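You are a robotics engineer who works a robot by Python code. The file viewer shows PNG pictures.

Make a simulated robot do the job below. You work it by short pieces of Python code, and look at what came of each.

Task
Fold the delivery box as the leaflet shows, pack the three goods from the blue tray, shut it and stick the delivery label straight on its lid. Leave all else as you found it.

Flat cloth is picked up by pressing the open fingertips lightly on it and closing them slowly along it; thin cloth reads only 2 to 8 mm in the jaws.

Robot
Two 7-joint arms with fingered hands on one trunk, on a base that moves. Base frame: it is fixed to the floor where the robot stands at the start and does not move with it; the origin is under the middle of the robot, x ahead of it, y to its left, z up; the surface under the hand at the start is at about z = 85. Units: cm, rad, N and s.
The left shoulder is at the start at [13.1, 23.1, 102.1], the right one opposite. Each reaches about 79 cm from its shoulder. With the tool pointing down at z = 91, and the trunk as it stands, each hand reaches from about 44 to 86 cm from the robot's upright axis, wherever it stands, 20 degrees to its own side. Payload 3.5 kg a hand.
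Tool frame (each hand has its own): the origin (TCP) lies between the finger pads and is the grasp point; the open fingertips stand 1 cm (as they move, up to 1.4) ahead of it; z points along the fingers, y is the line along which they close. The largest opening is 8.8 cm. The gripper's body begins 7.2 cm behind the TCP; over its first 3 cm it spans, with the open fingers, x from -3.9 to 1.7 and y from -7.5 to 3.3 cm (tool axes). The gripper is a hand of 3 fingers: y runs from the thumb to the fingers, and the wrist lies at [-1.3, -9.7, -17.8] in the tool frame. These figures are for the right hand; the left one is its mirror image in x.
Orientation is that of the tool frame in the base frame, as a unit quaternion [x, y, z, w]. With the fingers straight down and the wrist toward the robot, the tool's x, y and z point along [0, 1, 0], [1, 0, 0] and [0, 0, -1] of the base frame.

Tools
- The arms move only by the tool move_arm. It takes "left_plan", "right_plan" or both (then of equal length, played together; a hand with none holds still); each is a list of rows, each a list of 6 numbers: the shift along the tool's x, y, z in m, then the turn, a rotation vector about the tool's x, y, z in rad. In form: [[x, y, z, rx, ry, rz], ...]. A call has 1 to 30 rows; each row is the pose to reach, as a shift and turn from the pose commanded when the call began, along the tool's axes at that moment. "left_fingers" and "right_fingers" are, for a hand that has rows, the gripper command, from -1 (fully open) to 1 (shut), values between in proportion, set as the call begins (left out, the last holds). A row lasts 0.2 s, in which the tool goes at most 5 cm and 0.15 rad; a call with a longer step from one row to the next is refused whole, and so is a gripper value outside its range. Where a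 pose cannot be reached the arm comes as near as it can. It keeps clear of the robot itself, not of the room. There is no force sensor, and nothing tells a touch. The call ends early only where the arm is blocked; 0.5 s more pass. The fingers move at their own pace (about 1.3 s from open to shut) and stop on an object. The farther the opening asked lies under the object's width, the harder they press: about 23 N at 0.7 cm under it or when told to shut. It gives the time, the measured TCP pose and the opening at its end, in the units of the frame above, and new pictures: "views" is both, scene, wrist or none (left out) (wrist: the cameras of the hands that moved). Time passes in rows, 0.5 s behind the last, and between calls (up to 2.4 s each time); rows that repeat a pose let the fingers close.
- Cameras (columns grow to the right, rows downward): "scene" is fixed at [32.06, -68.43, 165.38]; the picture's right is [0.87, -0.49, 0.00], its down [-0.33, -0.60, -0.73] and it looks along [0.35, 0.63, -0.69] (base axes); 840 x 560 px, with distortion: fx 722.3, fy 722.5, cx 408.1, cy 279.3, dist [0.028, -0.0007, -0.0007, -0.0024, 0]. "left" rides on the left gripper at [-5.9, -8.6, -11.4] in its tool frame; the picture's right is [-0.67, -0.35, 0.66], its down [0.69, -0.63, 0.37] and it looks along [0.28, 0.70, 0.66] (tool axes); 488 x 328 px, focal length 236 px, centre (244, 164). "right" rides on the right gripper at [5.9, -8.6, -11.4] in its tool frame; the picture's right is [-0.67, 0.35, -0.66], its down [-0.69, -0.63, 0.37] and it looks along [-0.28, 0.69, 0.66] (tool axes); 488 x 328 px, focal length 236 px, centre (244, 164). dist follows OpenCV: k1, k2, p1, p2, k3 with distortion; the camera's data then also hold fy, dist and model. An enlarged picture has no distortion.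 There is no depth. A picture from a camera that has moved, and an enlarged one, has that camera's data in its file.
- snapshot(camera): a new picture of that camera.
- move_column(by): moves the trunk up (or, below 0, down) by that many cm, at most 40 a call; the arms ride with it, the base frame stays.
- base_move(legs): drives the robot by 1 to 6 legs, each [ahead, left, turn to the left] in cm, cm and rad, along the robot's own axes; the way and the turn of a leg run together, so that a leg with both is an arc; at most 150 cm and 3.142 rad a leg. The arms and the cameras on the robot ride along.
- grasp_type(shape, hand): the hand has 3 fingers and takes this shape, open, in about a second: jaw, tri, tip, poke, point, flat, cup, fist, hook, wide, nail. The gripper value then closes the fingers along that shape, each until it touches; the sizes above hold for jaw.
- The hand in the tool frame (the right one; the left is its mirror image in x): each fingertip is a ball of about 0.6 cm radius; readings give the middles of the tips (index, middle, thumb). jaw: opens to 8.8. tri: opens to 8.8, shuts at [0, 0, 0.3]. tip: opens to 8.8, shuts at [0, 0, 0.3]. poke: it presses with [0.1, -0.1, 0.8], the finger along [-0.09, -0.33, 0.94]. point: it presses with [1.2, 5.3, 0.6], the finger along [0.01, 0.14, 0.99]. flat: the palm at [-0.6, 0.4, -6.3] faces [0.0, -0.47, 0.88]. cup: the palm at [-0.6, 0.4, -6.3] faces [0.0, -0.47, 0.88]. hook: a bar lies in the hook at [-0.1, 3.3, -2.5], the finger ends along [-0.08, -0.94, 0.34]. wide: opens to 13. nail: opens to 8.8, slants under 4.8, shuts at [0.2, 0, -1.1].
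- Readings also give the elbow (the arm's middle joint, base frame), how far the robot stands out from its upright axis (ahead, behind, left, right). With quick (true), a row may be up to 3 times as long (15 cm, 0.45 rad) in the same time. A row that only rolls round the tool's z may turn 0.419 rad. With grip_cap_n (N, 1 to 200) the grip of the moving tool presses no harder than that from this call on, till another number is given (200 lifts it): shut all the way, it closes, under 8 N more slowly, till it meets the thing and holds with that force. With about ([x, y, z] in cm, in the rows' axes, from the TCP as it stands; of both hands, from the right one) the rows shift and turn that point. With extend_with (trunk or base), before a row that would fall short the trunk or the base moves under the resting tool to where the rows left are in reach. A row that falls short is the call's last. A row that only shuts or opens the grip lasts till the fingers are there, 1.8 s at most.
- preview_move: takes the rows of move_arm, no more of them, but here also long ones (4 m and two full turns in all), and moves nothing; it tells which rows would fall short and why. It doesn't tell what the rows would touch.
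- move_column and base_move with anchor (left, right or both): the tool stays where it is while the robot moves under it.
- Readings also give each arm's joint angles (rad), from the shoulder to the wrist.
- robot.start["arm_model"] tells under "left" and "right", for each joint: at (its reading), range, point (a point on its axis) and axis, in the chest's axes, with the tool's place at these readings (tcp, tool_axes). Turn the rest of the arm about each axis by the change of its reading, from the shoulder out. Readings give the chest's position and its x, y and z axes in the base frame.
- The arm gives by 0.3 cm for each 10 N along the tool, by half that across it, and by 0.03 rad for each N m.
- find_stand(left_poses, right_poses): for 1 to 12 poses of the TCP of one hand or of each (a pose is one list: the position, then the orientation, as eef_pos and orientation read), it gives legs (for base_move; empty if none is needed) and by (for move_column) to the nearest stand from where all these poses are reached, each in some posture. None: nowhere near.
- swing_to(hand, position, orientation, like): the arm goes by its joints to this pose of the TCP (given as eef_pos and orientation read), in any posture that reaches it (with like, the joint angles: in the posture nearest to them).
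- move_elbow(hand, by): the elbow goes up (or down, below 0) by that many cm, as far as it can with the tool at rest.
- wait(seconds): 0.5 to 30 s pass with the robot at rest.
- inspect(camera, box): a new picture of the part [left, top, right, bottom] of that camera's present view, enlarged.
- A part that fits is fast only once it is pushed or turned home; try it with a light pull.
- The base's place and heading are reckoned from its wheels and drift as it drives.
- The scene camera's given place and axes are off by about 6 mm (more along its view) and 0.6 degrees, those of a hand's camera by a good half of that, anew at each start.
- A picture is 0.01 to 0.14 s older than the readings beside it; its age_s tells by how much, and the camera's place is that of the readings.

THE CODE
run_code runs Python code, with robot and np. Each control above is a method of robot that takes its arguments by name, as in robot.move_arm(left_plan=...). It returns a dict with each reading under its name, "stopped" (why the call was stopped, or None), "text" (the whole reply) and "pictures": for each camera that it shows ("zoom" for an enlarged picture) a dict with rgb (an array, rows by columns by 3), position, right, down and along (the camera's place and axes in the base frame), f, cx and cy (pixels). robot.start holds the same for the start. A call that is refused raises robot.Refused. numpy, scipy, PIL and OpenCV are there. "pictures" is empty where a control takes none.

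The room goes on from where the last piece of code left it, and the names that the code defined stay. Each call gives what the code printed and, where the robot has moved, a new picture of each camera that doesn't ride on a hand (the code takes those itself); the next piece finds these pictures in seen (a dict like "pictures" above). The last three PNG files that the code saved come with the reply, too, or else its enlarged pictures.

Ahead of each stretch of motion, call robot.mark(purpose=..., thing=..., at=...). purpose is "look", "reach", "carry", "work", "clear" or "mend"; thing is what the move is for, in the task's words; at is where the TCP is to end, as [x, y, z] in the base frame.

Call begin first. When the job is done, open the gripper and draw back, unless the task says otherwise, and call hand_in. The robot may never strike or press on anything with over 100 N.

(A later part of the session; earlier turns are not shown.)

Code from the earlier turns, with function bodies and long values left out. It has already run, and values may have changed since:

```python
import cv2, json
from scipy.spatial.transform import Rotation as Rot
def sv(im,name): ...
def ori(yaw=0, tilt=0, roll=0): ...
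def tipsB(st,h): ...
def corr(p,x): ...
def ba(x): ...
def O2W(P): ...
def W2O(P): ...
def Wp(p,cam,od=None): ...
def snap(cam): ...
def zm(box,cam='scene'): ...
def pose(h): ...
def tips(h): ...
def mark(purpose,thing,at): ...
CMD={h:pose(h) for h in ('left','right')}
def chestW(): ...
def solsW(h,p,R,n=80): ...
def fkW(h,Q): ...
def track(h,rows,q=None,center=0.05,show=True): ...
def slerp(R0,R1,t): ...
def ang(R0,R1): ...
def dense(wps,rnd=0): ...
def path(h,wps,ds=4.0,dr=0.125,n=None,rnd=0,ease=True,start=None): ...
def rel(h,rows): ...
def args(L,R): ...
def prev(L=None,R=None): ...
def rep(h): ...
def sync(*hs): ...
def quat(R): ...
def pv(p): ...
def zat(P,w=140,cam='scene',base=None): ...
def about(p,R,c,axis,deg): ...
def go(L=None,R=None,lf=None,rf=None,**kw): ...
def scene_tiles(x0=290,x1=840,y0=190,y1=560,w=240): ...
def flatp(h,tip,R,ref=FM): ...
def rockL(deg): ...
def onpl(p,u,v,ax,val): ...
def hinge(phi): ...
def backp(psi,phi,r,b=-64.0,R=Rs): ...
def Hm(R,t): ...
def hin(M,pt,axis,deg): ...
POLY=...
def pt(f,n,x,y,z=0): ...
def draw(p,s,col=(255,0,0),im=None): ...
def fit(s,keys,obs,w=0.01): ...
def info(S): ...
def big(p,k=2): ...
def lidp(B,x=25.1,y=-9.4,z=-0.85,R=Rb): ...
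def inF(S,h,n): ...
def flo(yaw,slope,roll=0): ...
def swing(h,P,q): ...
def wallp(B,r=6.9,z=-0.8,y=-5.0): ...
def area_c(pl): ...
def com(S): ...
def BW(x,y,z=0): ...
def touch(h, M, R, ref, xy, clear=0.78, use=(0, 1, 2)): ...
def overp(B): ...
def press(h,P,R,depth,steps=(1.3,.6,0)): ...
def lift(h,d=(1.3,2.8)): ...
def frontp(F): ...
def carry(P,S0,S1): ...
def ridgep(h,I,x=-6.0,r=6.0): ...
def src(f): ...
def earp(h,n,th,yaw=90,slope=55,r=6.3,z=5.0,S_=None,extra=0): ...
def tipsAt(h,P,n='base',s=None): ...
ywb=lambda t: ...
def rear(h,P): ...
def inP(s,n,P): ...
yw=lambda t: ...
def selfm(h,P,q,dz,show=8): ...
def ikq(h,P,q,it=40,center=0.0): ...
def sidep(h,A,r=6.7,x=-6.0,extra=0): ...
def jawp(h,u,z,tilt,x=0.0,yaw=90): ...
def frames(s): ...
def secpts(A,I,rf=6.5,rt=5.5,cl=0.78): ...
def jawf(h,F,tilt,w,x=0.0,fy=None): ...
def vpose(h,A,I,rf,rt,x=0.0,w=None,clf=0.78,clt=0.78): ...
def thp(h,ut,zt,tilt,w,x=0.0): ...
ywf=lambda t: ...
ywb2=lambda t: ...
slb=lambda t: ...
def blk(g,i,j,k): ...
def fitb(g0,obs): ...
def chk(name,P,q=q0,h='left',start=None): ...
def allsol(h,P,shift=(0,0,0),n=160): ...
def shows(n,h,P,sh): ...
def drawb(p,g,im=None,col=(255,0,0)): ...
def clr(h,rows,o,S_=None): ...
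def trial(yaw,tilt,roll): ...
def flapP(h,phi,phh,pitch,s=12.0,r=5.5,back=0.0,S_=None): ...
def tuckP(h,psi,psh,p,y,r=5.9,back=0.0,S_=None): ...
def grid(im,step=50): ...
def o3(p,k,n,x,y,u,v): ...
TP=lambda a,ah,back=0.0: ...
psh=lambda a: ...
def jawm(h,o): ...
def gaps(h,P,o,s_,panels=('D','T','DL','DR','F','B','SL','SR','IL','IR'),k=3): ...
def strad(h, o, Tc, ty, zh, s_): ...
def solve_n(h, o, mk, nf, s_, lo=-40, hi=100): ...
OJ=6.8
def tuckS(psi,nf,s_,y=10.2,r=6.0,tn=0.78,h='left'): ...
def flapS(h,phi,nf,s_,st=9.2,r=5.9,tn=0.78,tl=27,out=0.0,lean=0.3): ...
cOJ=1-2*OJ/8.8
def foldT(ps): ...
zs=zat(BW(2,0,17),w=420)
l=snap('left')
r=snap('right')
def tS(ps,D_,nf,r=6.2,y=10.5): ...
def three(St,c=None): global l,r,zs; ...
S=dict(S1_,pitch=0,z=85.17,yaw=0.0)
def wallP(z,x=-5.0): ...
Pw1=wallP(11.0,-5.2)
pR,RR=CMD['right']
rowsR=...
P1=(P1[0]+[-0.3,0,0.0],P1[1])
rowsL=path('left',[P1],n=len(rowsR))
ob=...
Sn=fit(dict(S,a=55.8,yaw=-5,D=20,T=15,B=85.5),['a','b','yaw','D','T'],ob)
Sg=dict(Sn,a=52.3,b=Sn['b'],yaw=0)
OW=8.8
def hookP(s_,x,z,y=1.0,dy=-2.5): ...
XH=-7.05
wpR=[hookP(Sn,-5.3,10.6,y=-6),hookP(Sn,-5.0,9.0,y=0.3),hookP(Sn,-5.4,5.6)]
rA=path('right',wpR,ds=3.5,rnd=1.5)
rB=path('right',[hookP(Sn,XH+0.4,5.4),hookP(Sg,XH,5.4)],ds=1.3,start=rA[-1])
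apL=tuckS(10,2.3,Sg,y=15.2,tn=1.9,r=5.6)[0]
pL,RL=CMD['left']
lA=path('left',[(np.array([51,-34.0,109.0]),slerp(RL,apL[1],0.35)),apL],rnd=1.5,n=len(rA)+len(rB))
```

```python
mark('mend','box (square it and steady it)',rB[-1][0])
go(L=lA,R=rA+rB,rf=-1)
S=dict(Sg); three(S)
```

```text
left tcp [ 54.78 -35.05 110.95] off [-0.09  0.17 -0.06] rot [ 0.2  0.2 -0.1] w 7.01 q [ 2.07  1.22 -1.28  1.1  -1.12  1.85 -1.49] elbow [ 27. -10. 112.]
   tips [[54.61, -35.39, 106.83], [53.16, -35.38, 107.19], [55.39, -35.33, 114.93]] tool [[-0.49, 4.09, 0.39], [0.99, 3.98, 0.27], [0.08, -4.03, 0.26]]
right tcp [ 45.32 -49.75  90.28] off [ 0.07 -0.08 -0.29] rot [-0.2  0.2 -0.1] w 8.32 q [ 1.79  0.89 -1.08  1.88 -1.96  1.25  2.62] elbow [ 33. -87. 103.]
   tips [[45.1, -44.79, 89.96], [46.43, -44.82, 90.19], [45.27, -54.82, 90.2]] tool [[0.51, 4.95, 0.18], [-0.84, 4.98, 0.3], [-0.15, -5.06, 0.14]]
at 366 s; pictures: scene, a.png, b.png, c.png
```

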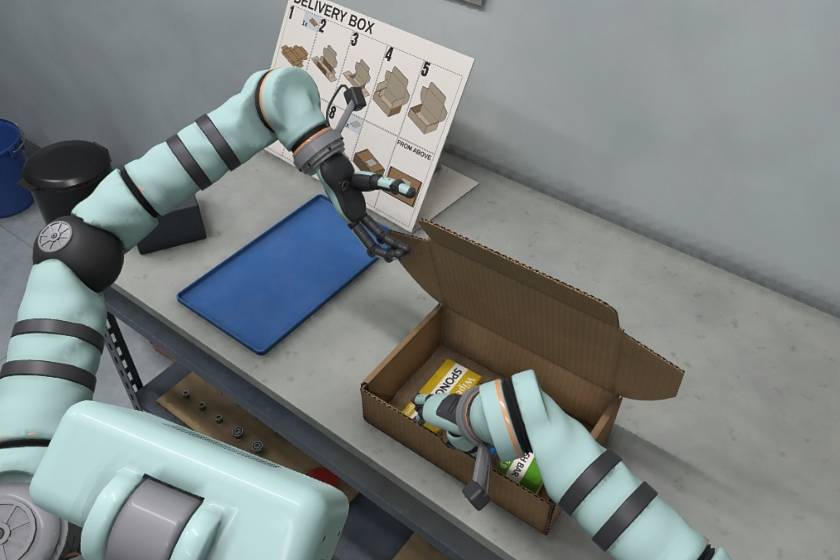

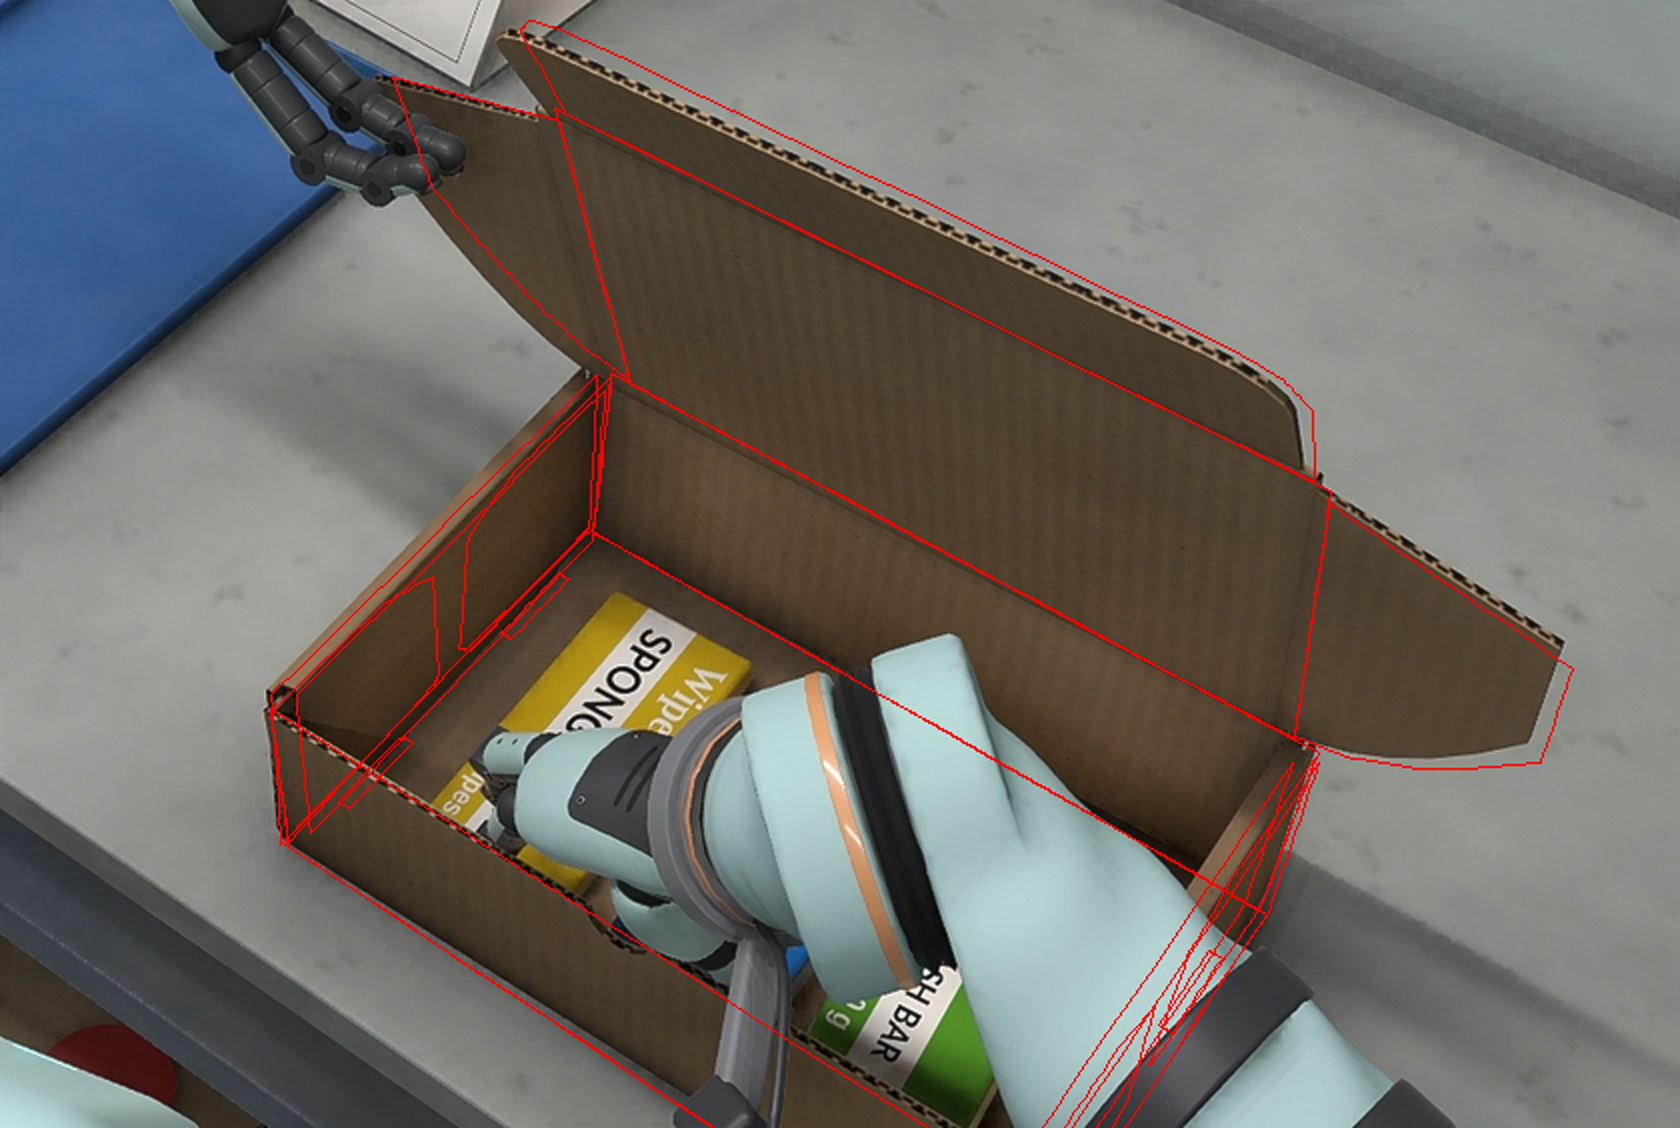

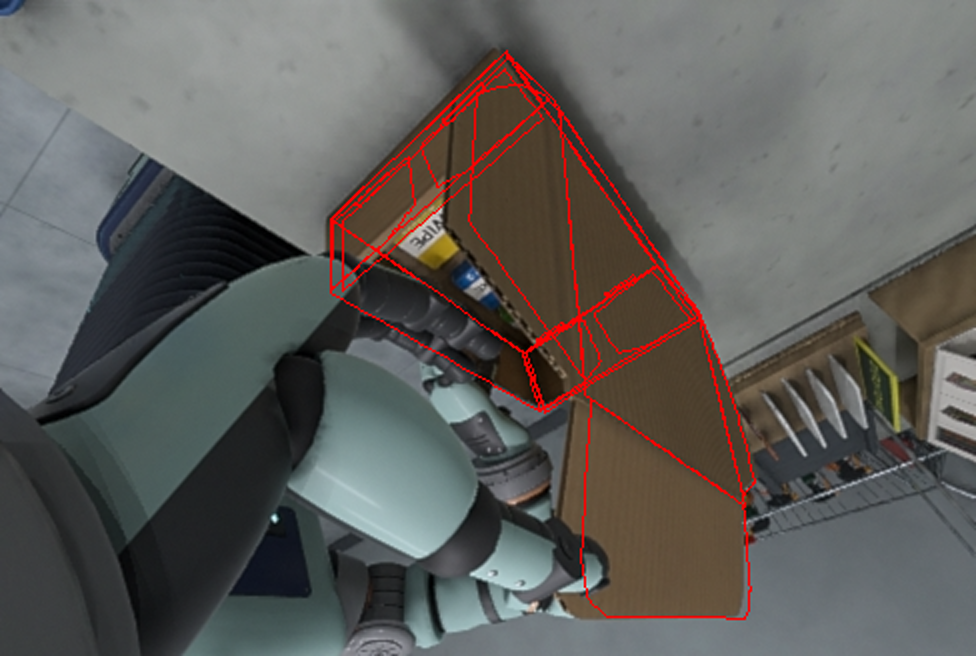

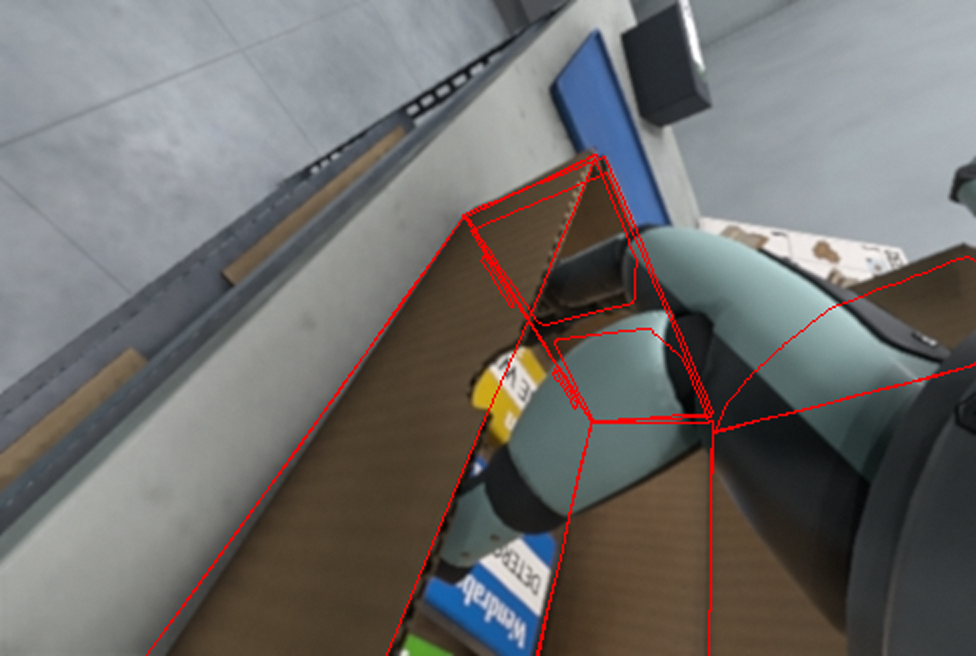

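```python
ob=[o3(zs,2,'SL',-8.8,21.65,267,692),o3(zs,2,'SL',-8.8,13.6,282,843),o3(zs,2,'SL',8.8,21.65,583,372),o3(zs,2,'SR',8.8,-21.65,1315,755),
    o3(zs,2,'DL',30.3,19.55,377,80),o3(zs,2,'D',33.47,12.55,538,110),o3(zs,2,'D',33.47,-12.55,1319,477),o3(zs,2,'DR',30.3,-19.55,1560,649),o3(zs,2,'DR',23.9,-19.55,1529,741),o3(zs,2,'T',40.1,11.4,498,41),o3(zs,2,'T',40.55,-10,1265,380),
    o3(l,2,'DL',30.3,19.55,444,224),o3(l,2,'T',33.47,12.1,574,399),o3(l,2,'T',40.55,-10,738,617),o3(l,2,'SL',8.8,13.6,498,47),o3(r,2,'SL',-8.8,21.65,592,151)]
Sn=fit(dict(S,T=14),['a','b','yaw','D','T'],ob)
print([np.round(inP(Sn,'T',t),2) for t in tips('left')])
S=dict(Sn)
RT=5.5
def tS(ps,D_,nf,r=RT,y=10.0,tn=0.78): return tuckS(ps,nf,dict(S,D=D_),y=y,r=r,tn=tn)[0]
T0,D0=Sn['T'],Sn['D']
w1=tS(T0,D0,1.9,y=13.0,tn=1.6); w2=tS(T0,D0,1.5,y=10.0,tn=1.3)
rowsA=path('left',[w1,w2],ds=2.2,rnd=1.0)
print([gaps('left',P,OJ,Sn,k=1)[0] for P in rowsA])
angs=(20,30,41,52,63,74); rowsF=[tS(a,D0-1-2*(a-20)/90,np.interp(a,[0,45,112],[0.7,0.9,1.1])) for a in angs]
angs2=(83,93,103,111,115); rowsF2=[tS(a,D0-1-2*(a-20)/90,np.interp(a,[0,45,112],[0.7,0.9,1.1])) for a in angs2]
o=track('left',rowsA+rowsF+rowsF2,show=4)
print([gaps('right',CMD['right'],OW,dict(S,D=D0,T=a),panels=('T',),k=1)[0] for a in (50,70,90,110)])
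print(np.round(inP(dict(S,D=D0-3),'D',rowsF2[-1][0]+rowsF2[-1][1]@jawm('left',OJ)[0]),1))
prev(L=rowsA+rowsF+rowsF2)
```

```text
{'a': 52.44, 'b': -50.36, 'yaw': 1.46, 'D': 22.94, 'T': 13.3} res mm [ 2.   2.5  0.3  3.3  1.5  0.6  1.1  1.2  0.9  1.5 13.7  1.   1.4  2.1  1.2  5.5]
[array([32.3, 14.9,  2.4]), array([33.4, 15. ,  3.4]), array([38.8, 14.9, -2.5])]
[(1.3, 'DL', 'I0'), (0.9, 'T', 'T0'), (0.5, 'T', 'T1'), (0.4, 'DL', 'I2h')]
0 [ 2.04  1.23 -1.25  1.16 -1.11  1.74 -1.45] err 0.00 elbow [ 27. -10. 111.] wrist [ 53. -18. 121.]
4 [ 1.94  1.29 -1.13  1.48 -1.14  1.25 -1.34] err 0.00 elbow [ 26.  -8. 109.] wrist [ 49. -23. 119.]
8 [ 1.76  1.39 -1.04  1.74 -1.19  0.82 -1.39] err 0.00 elbow [ 24.  -5. 107.] wrist [ 45. -23. 114.]
12 [ 1.65  1.39 -1.02  1.78 -1.21  0.66 -1.45] err 0.00 elbow [ 24.  -4. 105.] wrist [ 45. -23. 110.]
14 [ 1.63  1.37 -1.03  1.76 -1.2   0.69 -1.46] err 0.00 elbow [ 24.  -5. 105.] wrist [ 46. -23. 109.]
[(4.7, 'T', 'wrist'), (3.5, 'T', 'wrist'), (3.8, 'T', 'wrist'), (5.4, 'T', 'flange')]
[25.  10.   1.1]
every row is in reach
left fingertips at the last pose, as now bent (base frame): [[69.7, -13.9, 100.9], [68.8, -14.3, 99.9], [64.2, -16.3, 106.4]]
at 366 s; pictures: scene
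```

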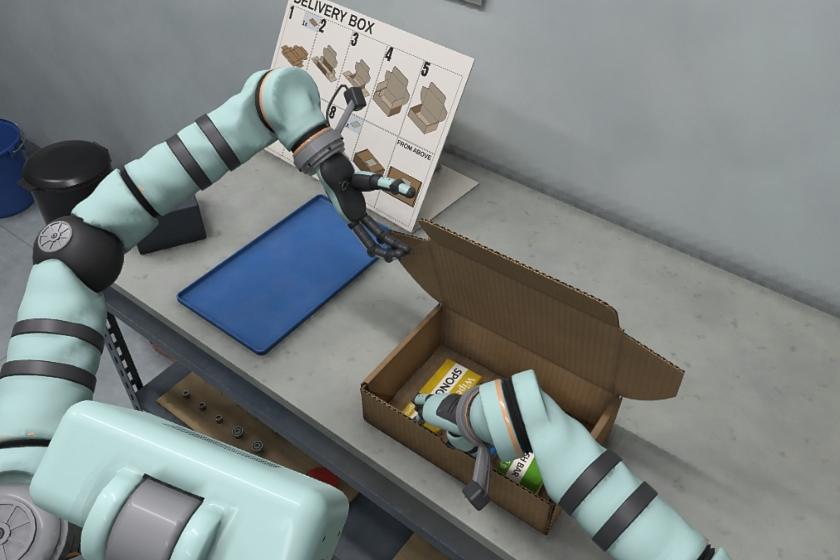

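```python
mark('work','lid tuck',rowsF2[-1][0])
go(L=rowsA+rowsF); rep('right')
three(dict(S,D=D0-2.2,T=74))
```

```text
Traceback (most recent call last):
  File "code234", line 3, in <module>
    go(L=rowsA+rowsF); rep('right')
    ~~^^^^^^^^^^^^^^^
  File "code20", line 6, in go
    r=upd(robot.move_arm(**k,**kw));
          ~~~~~~~~~~~~~~^^^^^^^^^^
Refused: row 5 steps farther than a row can; nothing moved
at 366 s; pictures: scene
```

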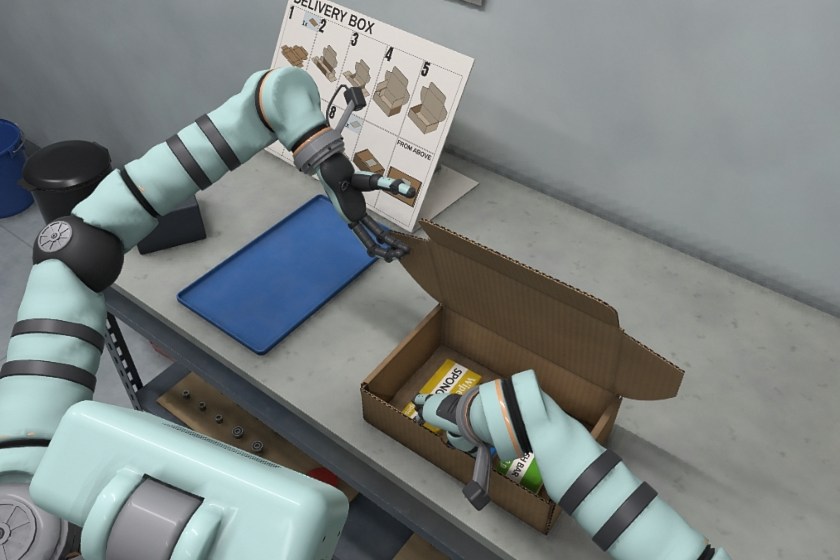

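```python
rowsF_=path('left',rowsF,ds=1.6,dr=0.12,start=rowsA[-1]); print(len(rowsF_))
go(L=rowsA+rowsF_); rep('right')
three(dict(S,D=D0-2.2,T=74))
```

```text
7
left tcp [ 53.79 -40.07 107.21] off [-0.21 -0.    0.14] rot [0.  0.6 0.2] w 6.56 q [ 1.79  1.43 -1.12  1.79 -1.15  0.71 -1.41] elbow [ 23.  -5. 108.]
   tips [[56.71, -40.26, 104.84], [55.79, -40.35, 103.63], [51.05, -40.34, 110.32]] tool [[-0.51, 3.72, 0.31], [0.99, 3.98, 0.27], [-0.08, -4.15, 0.2]]
right tcp [ 45.24 -49.88  90.43] off [-0.01 -0.2  -0.14] rot [-0.2  0.4 -0.2] w 8.71 q [ 1.79  0.88 -1.08  1.87 -1.96  1.25  2.61] elbow [ 33. -87. 103.]
   tips [[45.05, -45.08, 90.03], [46.36, -44.95, 90.33], [44.99, -54.92, 90.37]] tool [[0.5, 4.79, 0.26], [-0.84, 4.98, 0.3], [0.03, -5.05, 0.08]]
at 369 s; pictures: scene, a.png, b.png, c.png
```

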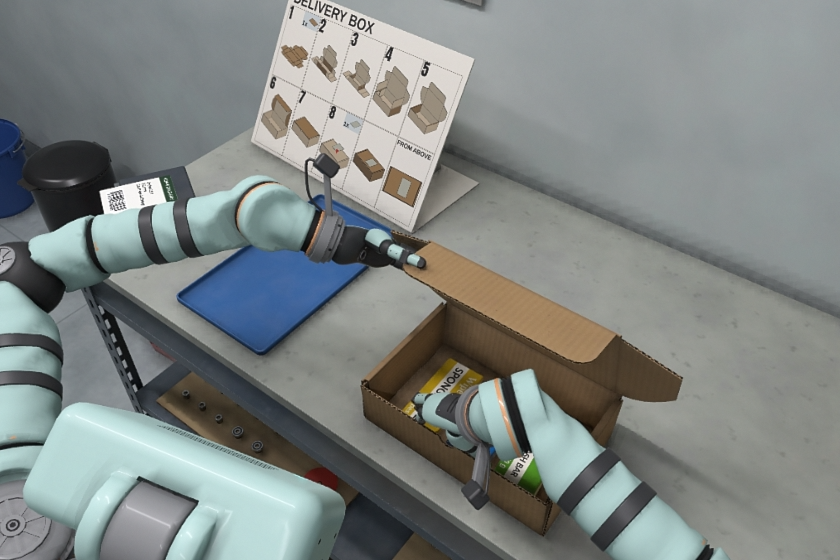

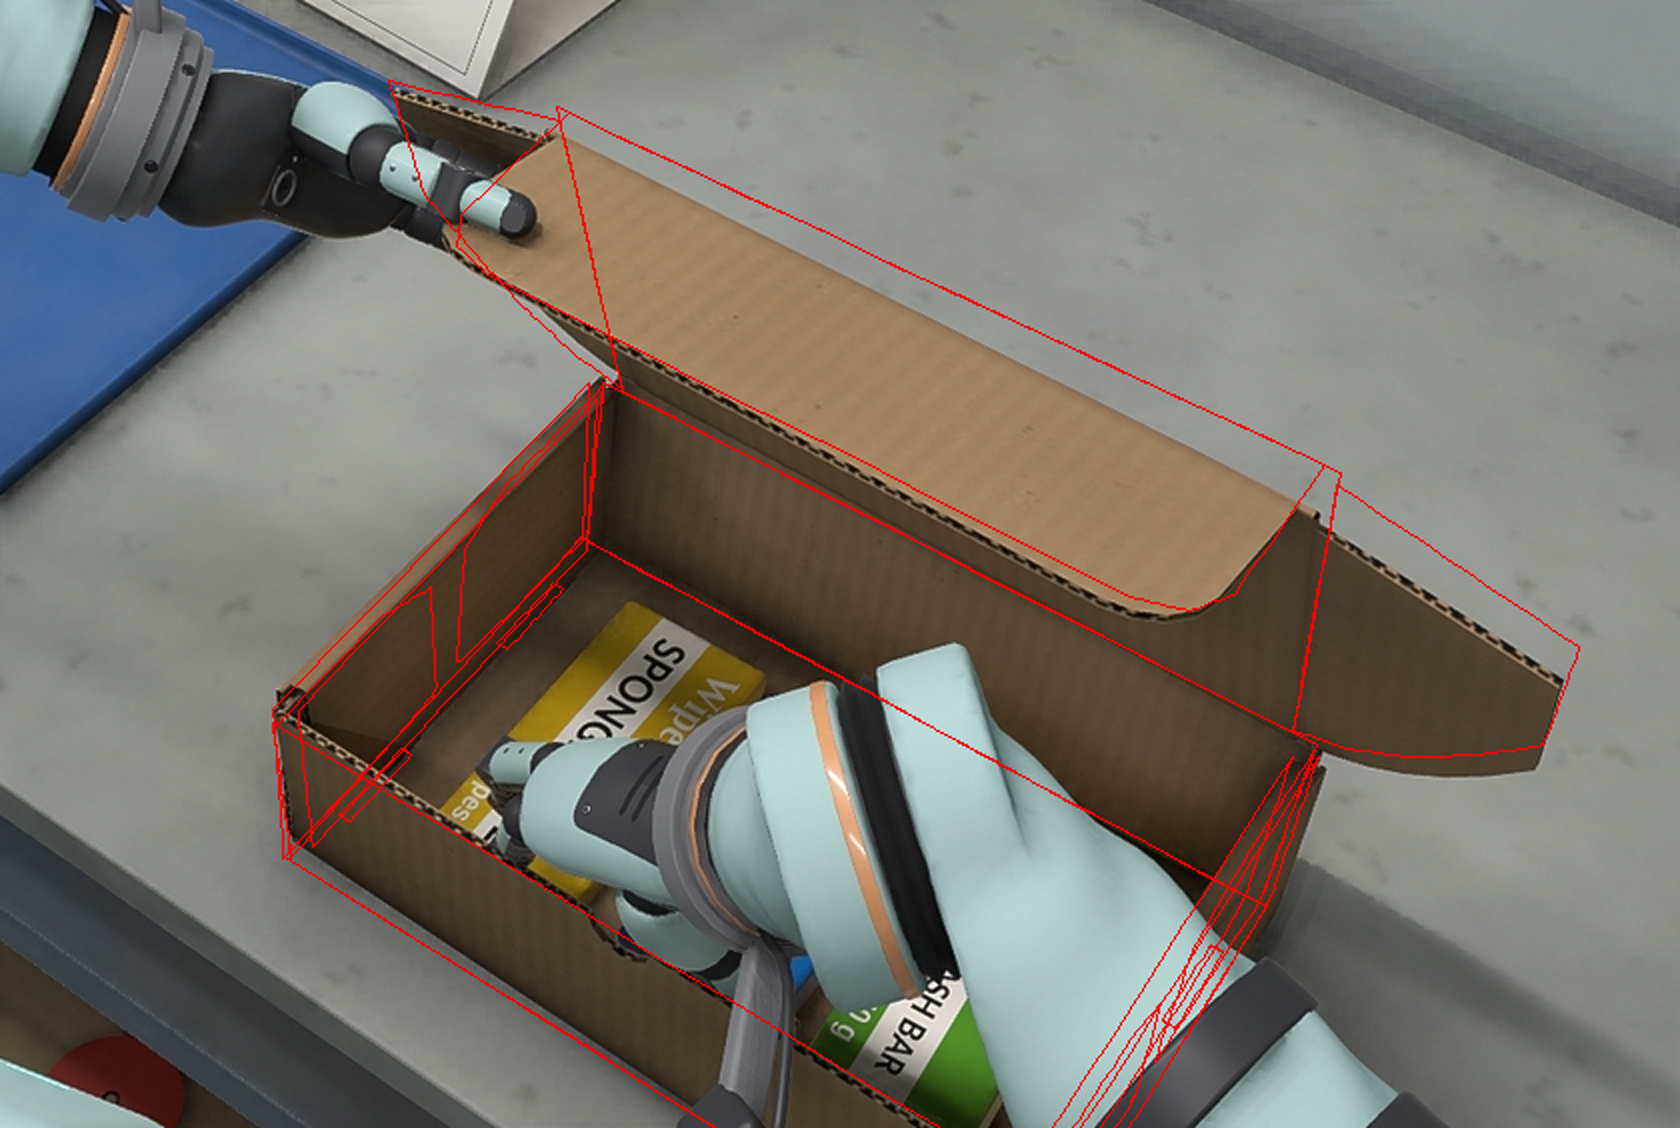

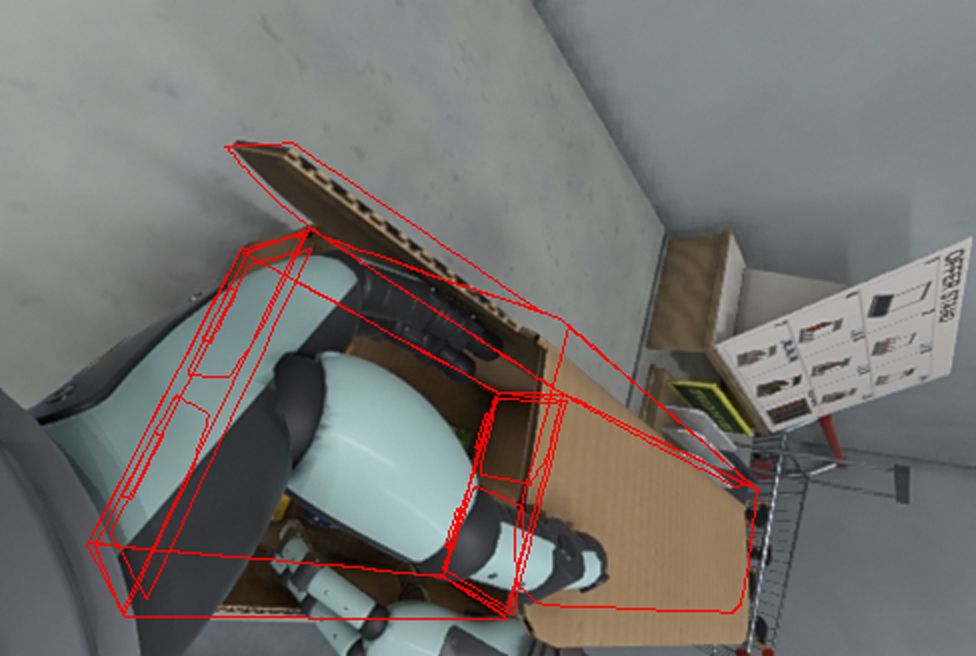

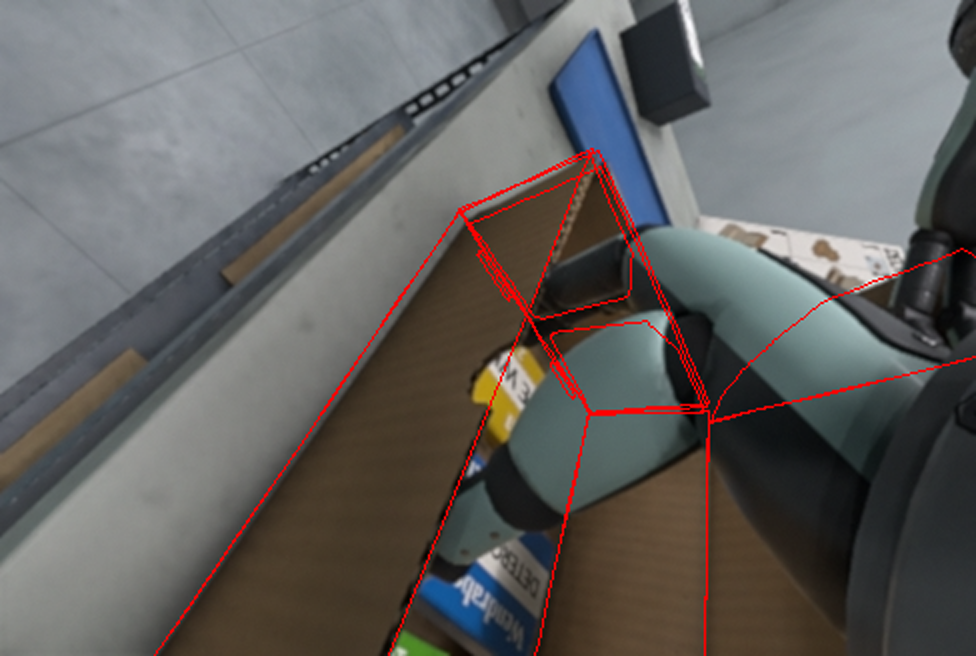

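```python
ob=[o3(zs,2,'SL',-8.8,21.65,277,690),o3(zs,2,'SL',-8.8,13.6,293,838),o3(zs,2,'SR',8.8,-21.65,1325,770),
    o3(zs,2,'DL',30.3,19.55,396,95),o3(zs,2,'D',33.47,12.55,548,133),o3(zs,2,'D',33.47,-12.55,1314,519),o3(zs,2,'DR',30.3,-19.55,1561,687),o3(zs,2,'DR',23.9,-19.55,1535,768),o3(zs,2,'T',40.55,10.2,450,252),o3(zs,2,'T',40.55,-10,1140,615),
    o3(l,2,'DL',30.3,19.55,277,152),o3(l,2,'T',33.47,12.1,543,347),o3(l,2,'T',40.55,-10,745,642),o3(l,2,'T',40.55,10,545,646),o3(r,2,'SL',-8.8,21.65,594,155),o3(r,2,'F',-8.7,13.35,463,222)]
Sn=fit(dict(S,D=25,T=62),['a','b','yaw','B','D','T'],ob)
print([np.round(inP(Sn,'T',t),2) for t in tips('left')],[np.round(inP(Sn,'D',t),2) for t in tips('left')])
Sk=dict(Sn)
def tK(ps,D_,nf,r=5.4,y=10.1): return tuckS(ps,nf,dict(Sk,D=D_),y=y,r=r)[0]
for ps,D_ in ((Sn['T'],Sn['D']),(Sn['T']+4,Sn['D']-1)):
    P=tK(ps,D_,0.8); print(np.round(P[0]-CMD['left'][0],2),np.round(np.degrees(Rot.from_matrix(P[1]@CMD['left'][1].T).as_rotvec()),1))
```

```text
{'a': 52.64, 'b': -50.27, 'yaw': -0.22, 'B': 82.15, 'D': 29.87, 'T': 57.72} res mm [1.  2.5 2.1 1.8 0.7 0.4 1.1 0.8 5.5 8.5 1.6 0.9 0.6 2.9 6.2 2.5]
[array([32.2, 10. ,  3.6]), array([32.9,  9.9,  5. ]), array([38.8,  9.9, -0.8])] [array([29.7, 10. ,  0.9]), array([29. ,  9.9,  2.2]), array([36.9,  9.9,  4.1])]
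[-0.34  0.14  0.36] [-0.1  0.2 -1.5]
[-0.1   0.14  0.23] [-0.1 -0.7 -1.6]
at 369 s; pictures: none, as the robot has not moved
```

```python
Sk['yaw']=0.3
wp=[tK(a,np.interp(a,[62,120],[28.8,26.5]),np.interp(a,[62,120],[0.8,1.0])) for a in (68,78,88,98,108,118)]
rows=path('left',wp,ds=1.5,dr=0.1); print(len(rows))
print([gaps('right',CMD['right'],OW,dict(Sk,D=29,T=a),panels=('T',),k=1)[0] for a in (70,90,110)])
go(L=rows); rep('right')
three(dict(Sk,D=26.5,T=118))
```

```text
5
[(3.1, 'T', 'wrist'), (3.8, 'T', 'wrist'), (5.2, 'T', 'flange')]
left tcp [ 55.35 -39.81 102.96] off [-0.19  0.1   0.17] rot [0.1 0.2 0. ] w 7.1 q [ 1.65  1.39 -1.09  1.76 -1.1   0.63 -1.57] elbow [ 24.  -5. 105.]
   tips [[58.94, -40.04, 100.31], [57.55, -40.13, 99.5], [52.13, -40.08, 105.76]] tool [[-0.56, 4.42, 0.29], [0.99, 3.98, 0.27], [0.23, -4.26, 0.23]]
right tcp [ 45.27 -49.92  90.41] off [ 0.02 -0.24 -0.16] rot [-0.1  0.3 -0.3] w 8.27 q [ 1.79  0.88 -1.08  1.87 -1.96  1.24  2.62] elbow [ 33. -87. 103.]
   tips [[45.01, -44.88, 90.02], [46.41, -44.99, 90.32], [45.02, -54.96, 90.34]] tool [[0.59, 5.02, 0.24], [-0.84, 4.98, 0.3], [0.03, -5.05, 0.08]]
at 372 s; pictures: scene, a.png, b.png, c.png
```

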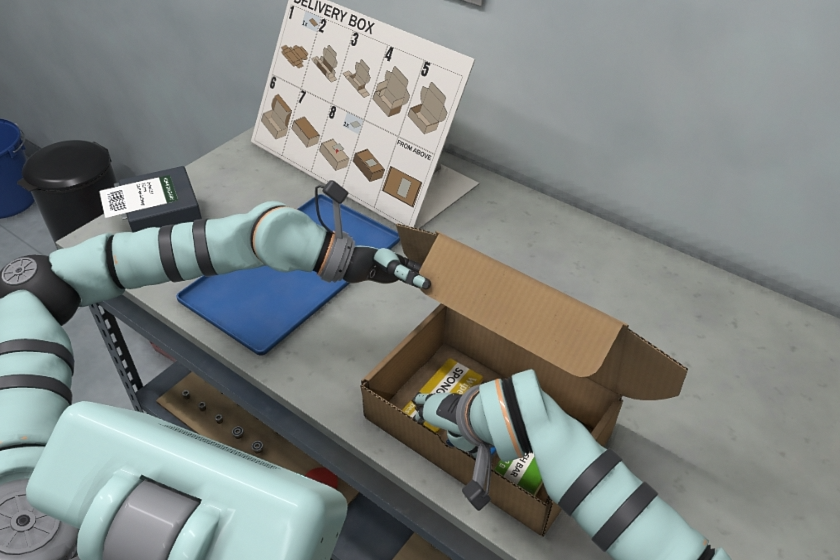

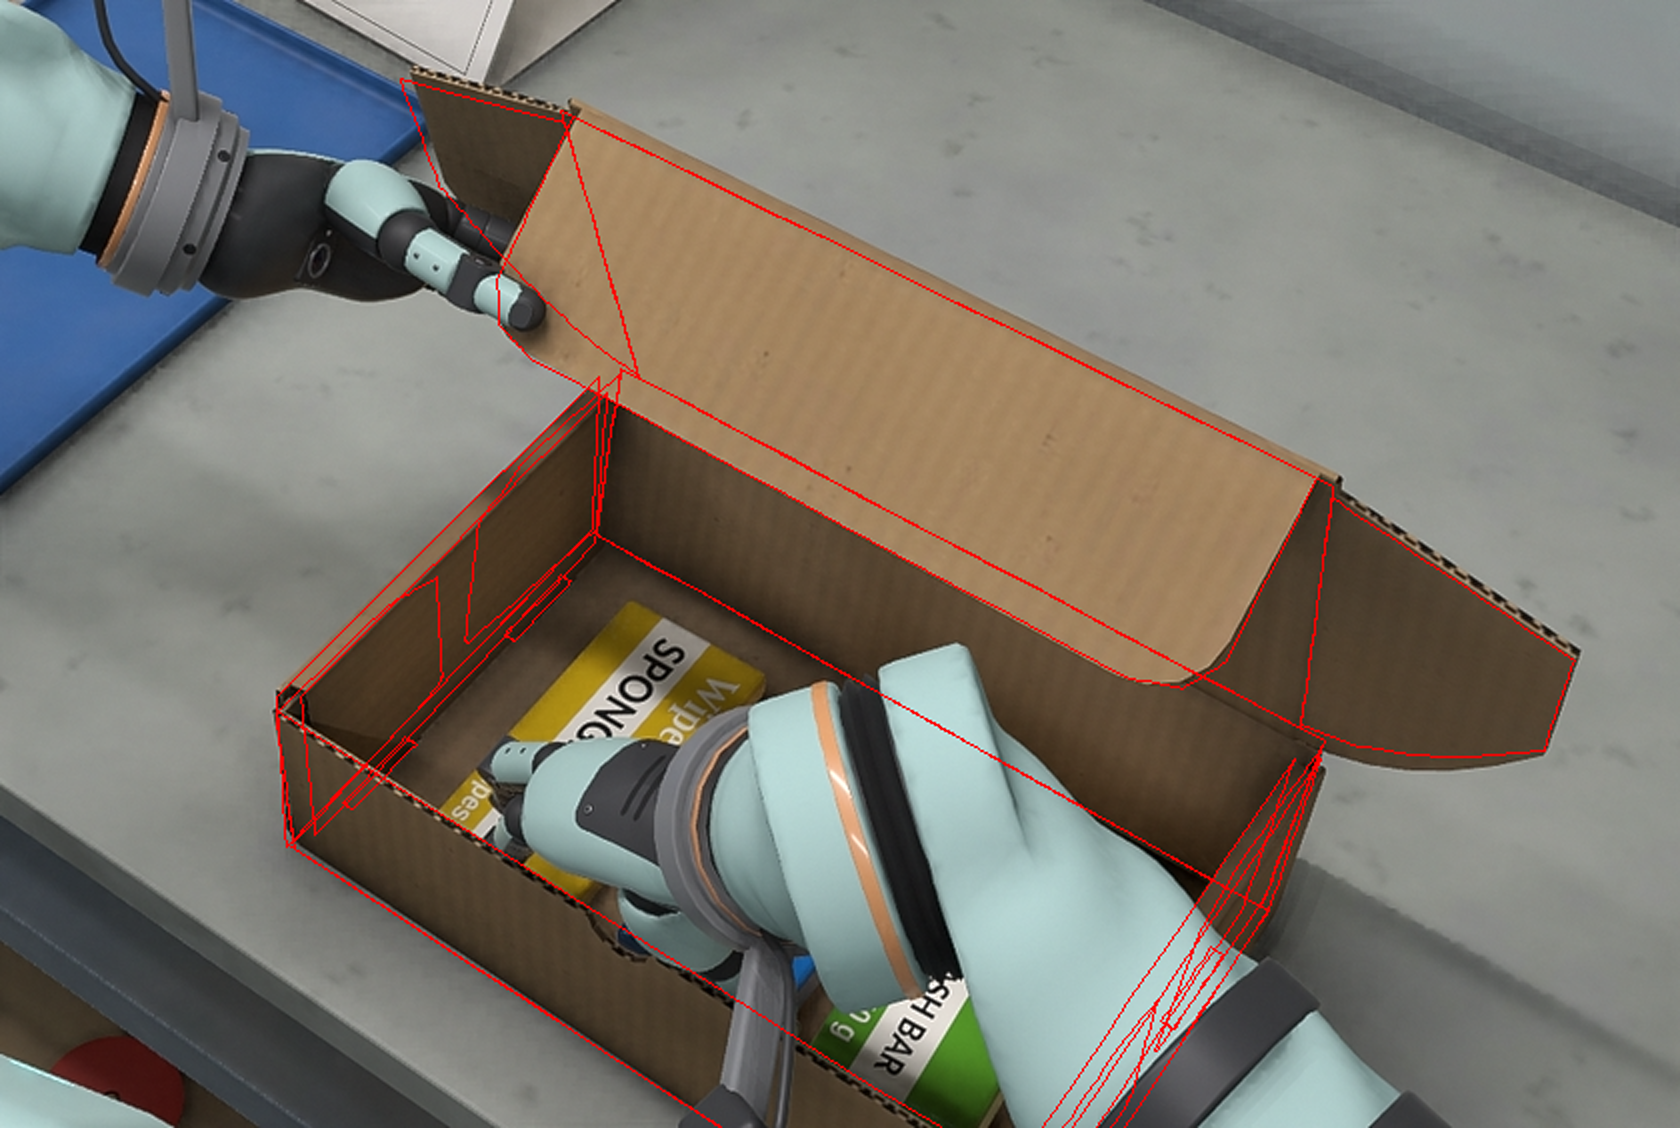

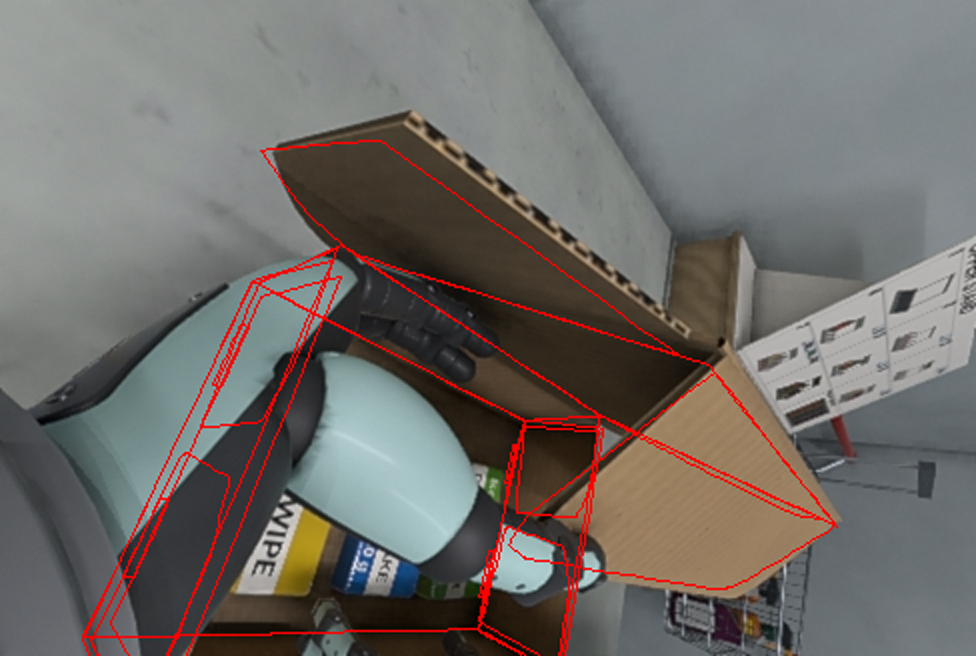

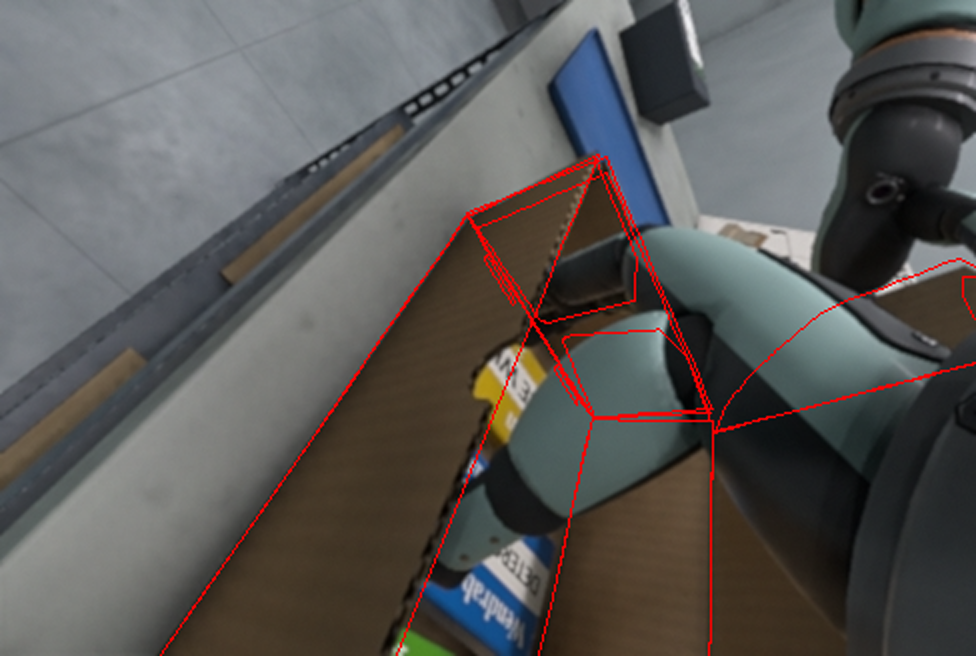

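```python
Sr=dict(Sk,B=84,D=25,T=60)
back=[tK(105,26.5,1.3),tK(85,26.5,1.5),tK(65,27,1.7),tuckS(52,2.0,dict(Sk,D=27),y=10.6,r=5.4,tn=1.0)[0]]
out1=tuckS(50,2.6,dict(Sk,D=27),y=16.5,r=5.4,tn=1.2)[0]
apF={h:flapS(h,0,2.3,Sr,tn=1.5,out=3.6,lean=0.35)[0] for h in ('left','right')}
mid1=(pt(frames(Sr),'D',30.5,23.5,3.0),slerp(out1[1],apF['left'][1],0.5))
mid2=(apF['left'][0]+[-0.3,3.0,0.5],slerp(out1[1],apF['left'][1],0.92))
l1=path('left',back,ds=2.2,dr=0.12,ease=False); l2=path('left',[out1,mid1,mid2,apF['left']],ds=3.5,dr=0.135,rnd=1.5,start=l1[-1])
print(len(l1),len(l2),np.degrees(ang(out1[1],apF['left'][1])))
print([gaps('left',P,OJ,Sr,k=1)[0] for P in l2]); o=track('left',l1+l2,show=4)
pR,RR=CMD['right']
wpR=[(pR+[1.3,0,1.5],RR),(pR+[1.5,-2,6.3],RR),(BW(-4.5,-14,12.5),slerp(RR,apF['right'][1],0.35)),(apF['right'][0]+[-3,-3.5,-1],slerp(RR,apF['right'][1],0.85)),(apF['right'][0]+[0,-3.0,0],apF['right'][1]),apF['right']]
r2=path('right',wpR,rnd=1.5,n=len(l2)); r1=[CMD['right']]*len(l1)
print([gaps('right',P,7.5,Sr,k=1)[0] for P in r2]); o=track('right',r2,show=4)
print(max(np.linalg.norm(a[0]-b[0]) for a,b in zip(r2[1:],r2[:-1])),max(ang(a[1],b[1]) for a,b in zip(r2[1:],r2[:-1])))
prev(L=l1+l2,R=r1+r2)
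```

```text
4 22 148.9052127726498
[(1.1, 'DL', 'I2'), (1.6, 'DL', 'I1h'), (2.3, 'DL', 'I0'), (2.7, 'DL', 'I0'), (3.2, 'DL', 'I0'), (3.6, 'DL', 'I0'), (4.1, 'DL', 'I0'), (4.0, 'DL', 'T0'), (3.7, 'DL', 'T0'), (3.7, 'DL', 'T0'), (3.9, 'DL', 'T0'), (4.2, 'DL', 'T0'), (4.1, 'DL', 'T0'), (4.2, 'DL', 'T0'), (4.3, 'DL', 'T0'), (4.5, 'DL', 'T0'), (4.1, 'DL', 'M0'), (3.6, 'DL', 'M0'), (3.0, 'DL', 'M0'), (2.4, 'DL', 'M0'), (1.9, 'DL', 'M0'), (1.7, 'DL', 'M0')]
0 [ 1.68  1.39 -1.09  1.75 -1.11  0.67 -1.54] err 0.00 elbow [ 24.  -5. 106.] wrist [ 46. -22. 110.]
4 [ 1.83  1.4  -1.11  1.6  -1.07  1.1  -1.48] err 0.00 elbow [ 24.  -5. 108.] wrist [ 47. -20. 116.]
8 [ 1.87  1.46 -1.17  1.47 -1.08  1.4  -1.26] err 0.00 elbow [ 22.  -4. 109.] wrist [ 48. -15. 117.]
12 [ 1.94  1.42 -1.25  1.34 -1.13  1.65 -0.92] err 0.00 elbow [ 23.  -5. 110.] wrist [ 49. -13. 118.]
16 [ 1.99  1.33 -1.33  1.13 -1.17  1.91 -0.61] err 0.00 elbow [ 25.  -7. 110.] wrist [ 52. -12. 118.]
20 [ 2.04  1.16 -1.41  0.84 -1.18  2.14 -0.3 ] err 0.00 elbow [ 29. -11. 110.] wrist [ 56. -12. 118.]
24 [ 2.04  0.96 -1.46  0.54 -1.15  2.31  0.05] err 0.00 elbow [ 32. -16. 109.] wrist [ 60. -14. 116.]
25 [ 2.03  0.94 -1.44  0.53 -1.14  2.29  0.12] err 0.00 elbow [ 32. -17. 109.] wrist [ 60. -15. 116.]
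[(0.7, 'F', 'I1h'), (2.0, 'F', 'I1'), (2.5, 'T', 'wrist'), (2.8, 'T', 'flange'), (2.4, 'T', 'flange'), (2.3, 'T', 'flange'), (2.6, 'T', 'flange'), (2.9, 'IR', 'T0'), (3.3, 'SR', 'T0'), (4.4, 'SR', 'T0'), (4.7, 'IR', 'I0'), (4.9, 'IR', 'I0'), (5.6, 'IR', 'I0'), (5.9, 'T', 'M2'), (5.8, 'T', 'M2'), (5.6, 'DR', 'T0'), (5.4, 'DR', 'M0'), (4.5, 'DR', 'M0'), (3.3, 'DR', 'M0'), (2.1, 'DR', 'M0'), (1.9, 'DR', 'M0'), (1.9, 'DR', 'M0')]
0 [ 1.8   0.87 -1.07  1.82 -1.93  1.26  2.56] err 0.00 elbow [ 33. -86. 104.] wrist [ 42. -59. 109.]
4 [ 1.84  0.99 -0.99  1.78 -1.76  1.34  2.35] err 0.00 elbow [ 32. -89. 106.] wrist [ 43. -64. 114.]
8 [ 1.69  1.2  -0.89  1.77 -1.5   1.33  1.91] err 0.00 elbow [ 28. -95. 105.] wrist [ 45. -73. 114.]
12 [ 1.64  1.26 -0.84  1.54 -1.29  1.5   1.36] err 0.00 elbow [ 27. -96. 104.] wrist [ 49. -81. 114.]
16 [ 1.75  1.18 -0.93  1.13 -1.26  1.88  0.77] err 0.00 elbow [ 29. -94. 105.] wrist [ 55. -87. 115.]
20 [ 1.95  0.93 -1.15  0.58 -1.35  2.27  0.23] err 0.00 elbow [ 33. -86. 108.] wrist [ 60. -86. 116.]
21 [ 1.95  0.93 -1.14  0.61 -1.32  2.23  0.27] err 0.00 elbow [ 33. -86. 108.] wrist [ 60. -86. 116.]
1.9300200190340535 0.0603131255948141
every row is in reach
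left fingertips at the last pose, as now bent (base frame): [[63.8, -9.0, 103.8], [64.9, -9.2, 104.6], [67.1, -1.8, 102.2]]
right fingertips at the last pose, as now bent (base frame): [[76.0, -39.6, 104.0], [76.6, -38.6, 104.7], [85.2, -43.0, 101.9]]
at 372 s; pictures: scene
```

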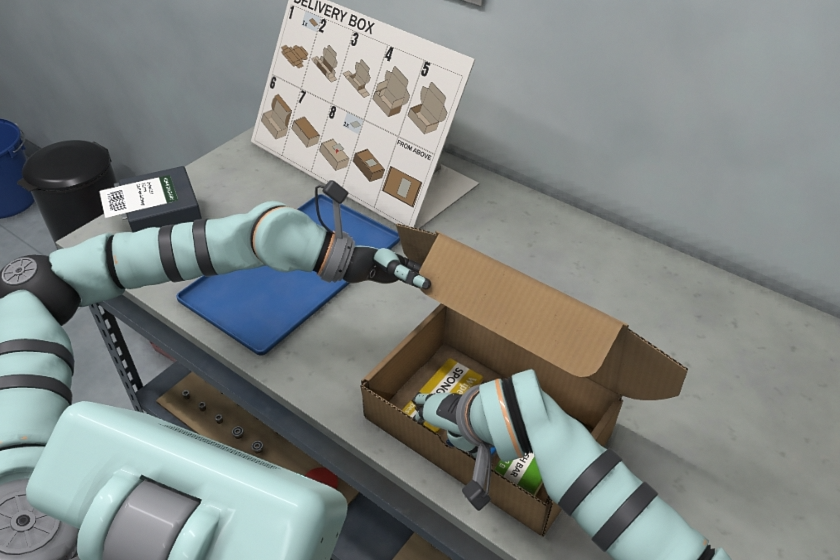

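```python
apF={h:flapS(h,0,2.1,Sr,tn=1.3,out=3.6,lean=0.45)[0] for h in ('left','right')}
mid1=(pt(frames(Sr),'D',30.5,23.0,3.0),slerp(out1[1],apF['left'][1],0.5))
mid2=(apF['left'][0]+[-0.3,2.6,0.5],slerp(out1[1],apF['left'][1],0.92))
l2=path('left',[out1,mid1,mid2,apF['left']],ds=3.5,dr=0.14,rnd=1.5,start=l1[-1])
wpR=[(pR+[0.8,0,1.5],RR),(pR+[0.8,-2,6.2],RR),(BW(-5.0,-14,12.5),slerp(RR,apF['right'][1],0.35)),(apF['right'][0]+[-3,-3.2,-1],slerp(RR,apF['right'][1],0.85)),(apF['right'][0]+[0,-2.6,0],apF['right'][1]),apF['right']]
r2=path('right',wpR,rnd=1.5,n=len(l2)-4); r1=[CMD['right']]*(len(l1)+4)
print(min(gaps('left',P,OJ,Sr,k=1)[0] for P in l2[2:]),min(gaps('right',P,OJ,Sr,k=1)[0] for P in r2[2:]))
mark('reach','lid flaps',apF['left'][0])
go(L=l1+l2,R=r1+r2,rf=cOJ)
S=dict(Sr); three(S)
```

```text
(1.5, 'DL', 'M0') (1.5, 'DR', 'M0')
left tcp [ 57.86 -30.97 103.34] off [ 0.22 -0.03  0.  ] rot [ 0.1  0.1 -0.3] w 6.79 q [ 2.01  1.14 -1.47  0.87 -0.81  1.89  0.34] elbow [ 29. -11. 110.]
   tips [[55.15, -33.9, 103.95], [56.08, -34.37, 104.83], [60.51, -28.27, 102.12]] tool [[-0.37, 4.01, 0.27], [0.99, 3.98, 0.27], [0.01, -3.97, 0.28]]
right tcp [ 57.95 -69.52 103.27] off [ 0.11  0.03 -0.07] rot [-0.1  0.3  0.1] w 6.85 q [ 1.75  1.03 -0.81  0.92 -1.3   1.94  0.56] elbow [ 31. -91. 104.]
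   tips [[55.13, -66.7, 103.76], [56.08, -66.22, 104.7], [60.68, -72.24, 102.0]] tool [[0.54, 3.97, 0.27], [-0.88, 3.95, 0.24], [-0.01, -4.05, 0.31]]
at 378 s; pictures: scene, a.png, b.png, c.png
```

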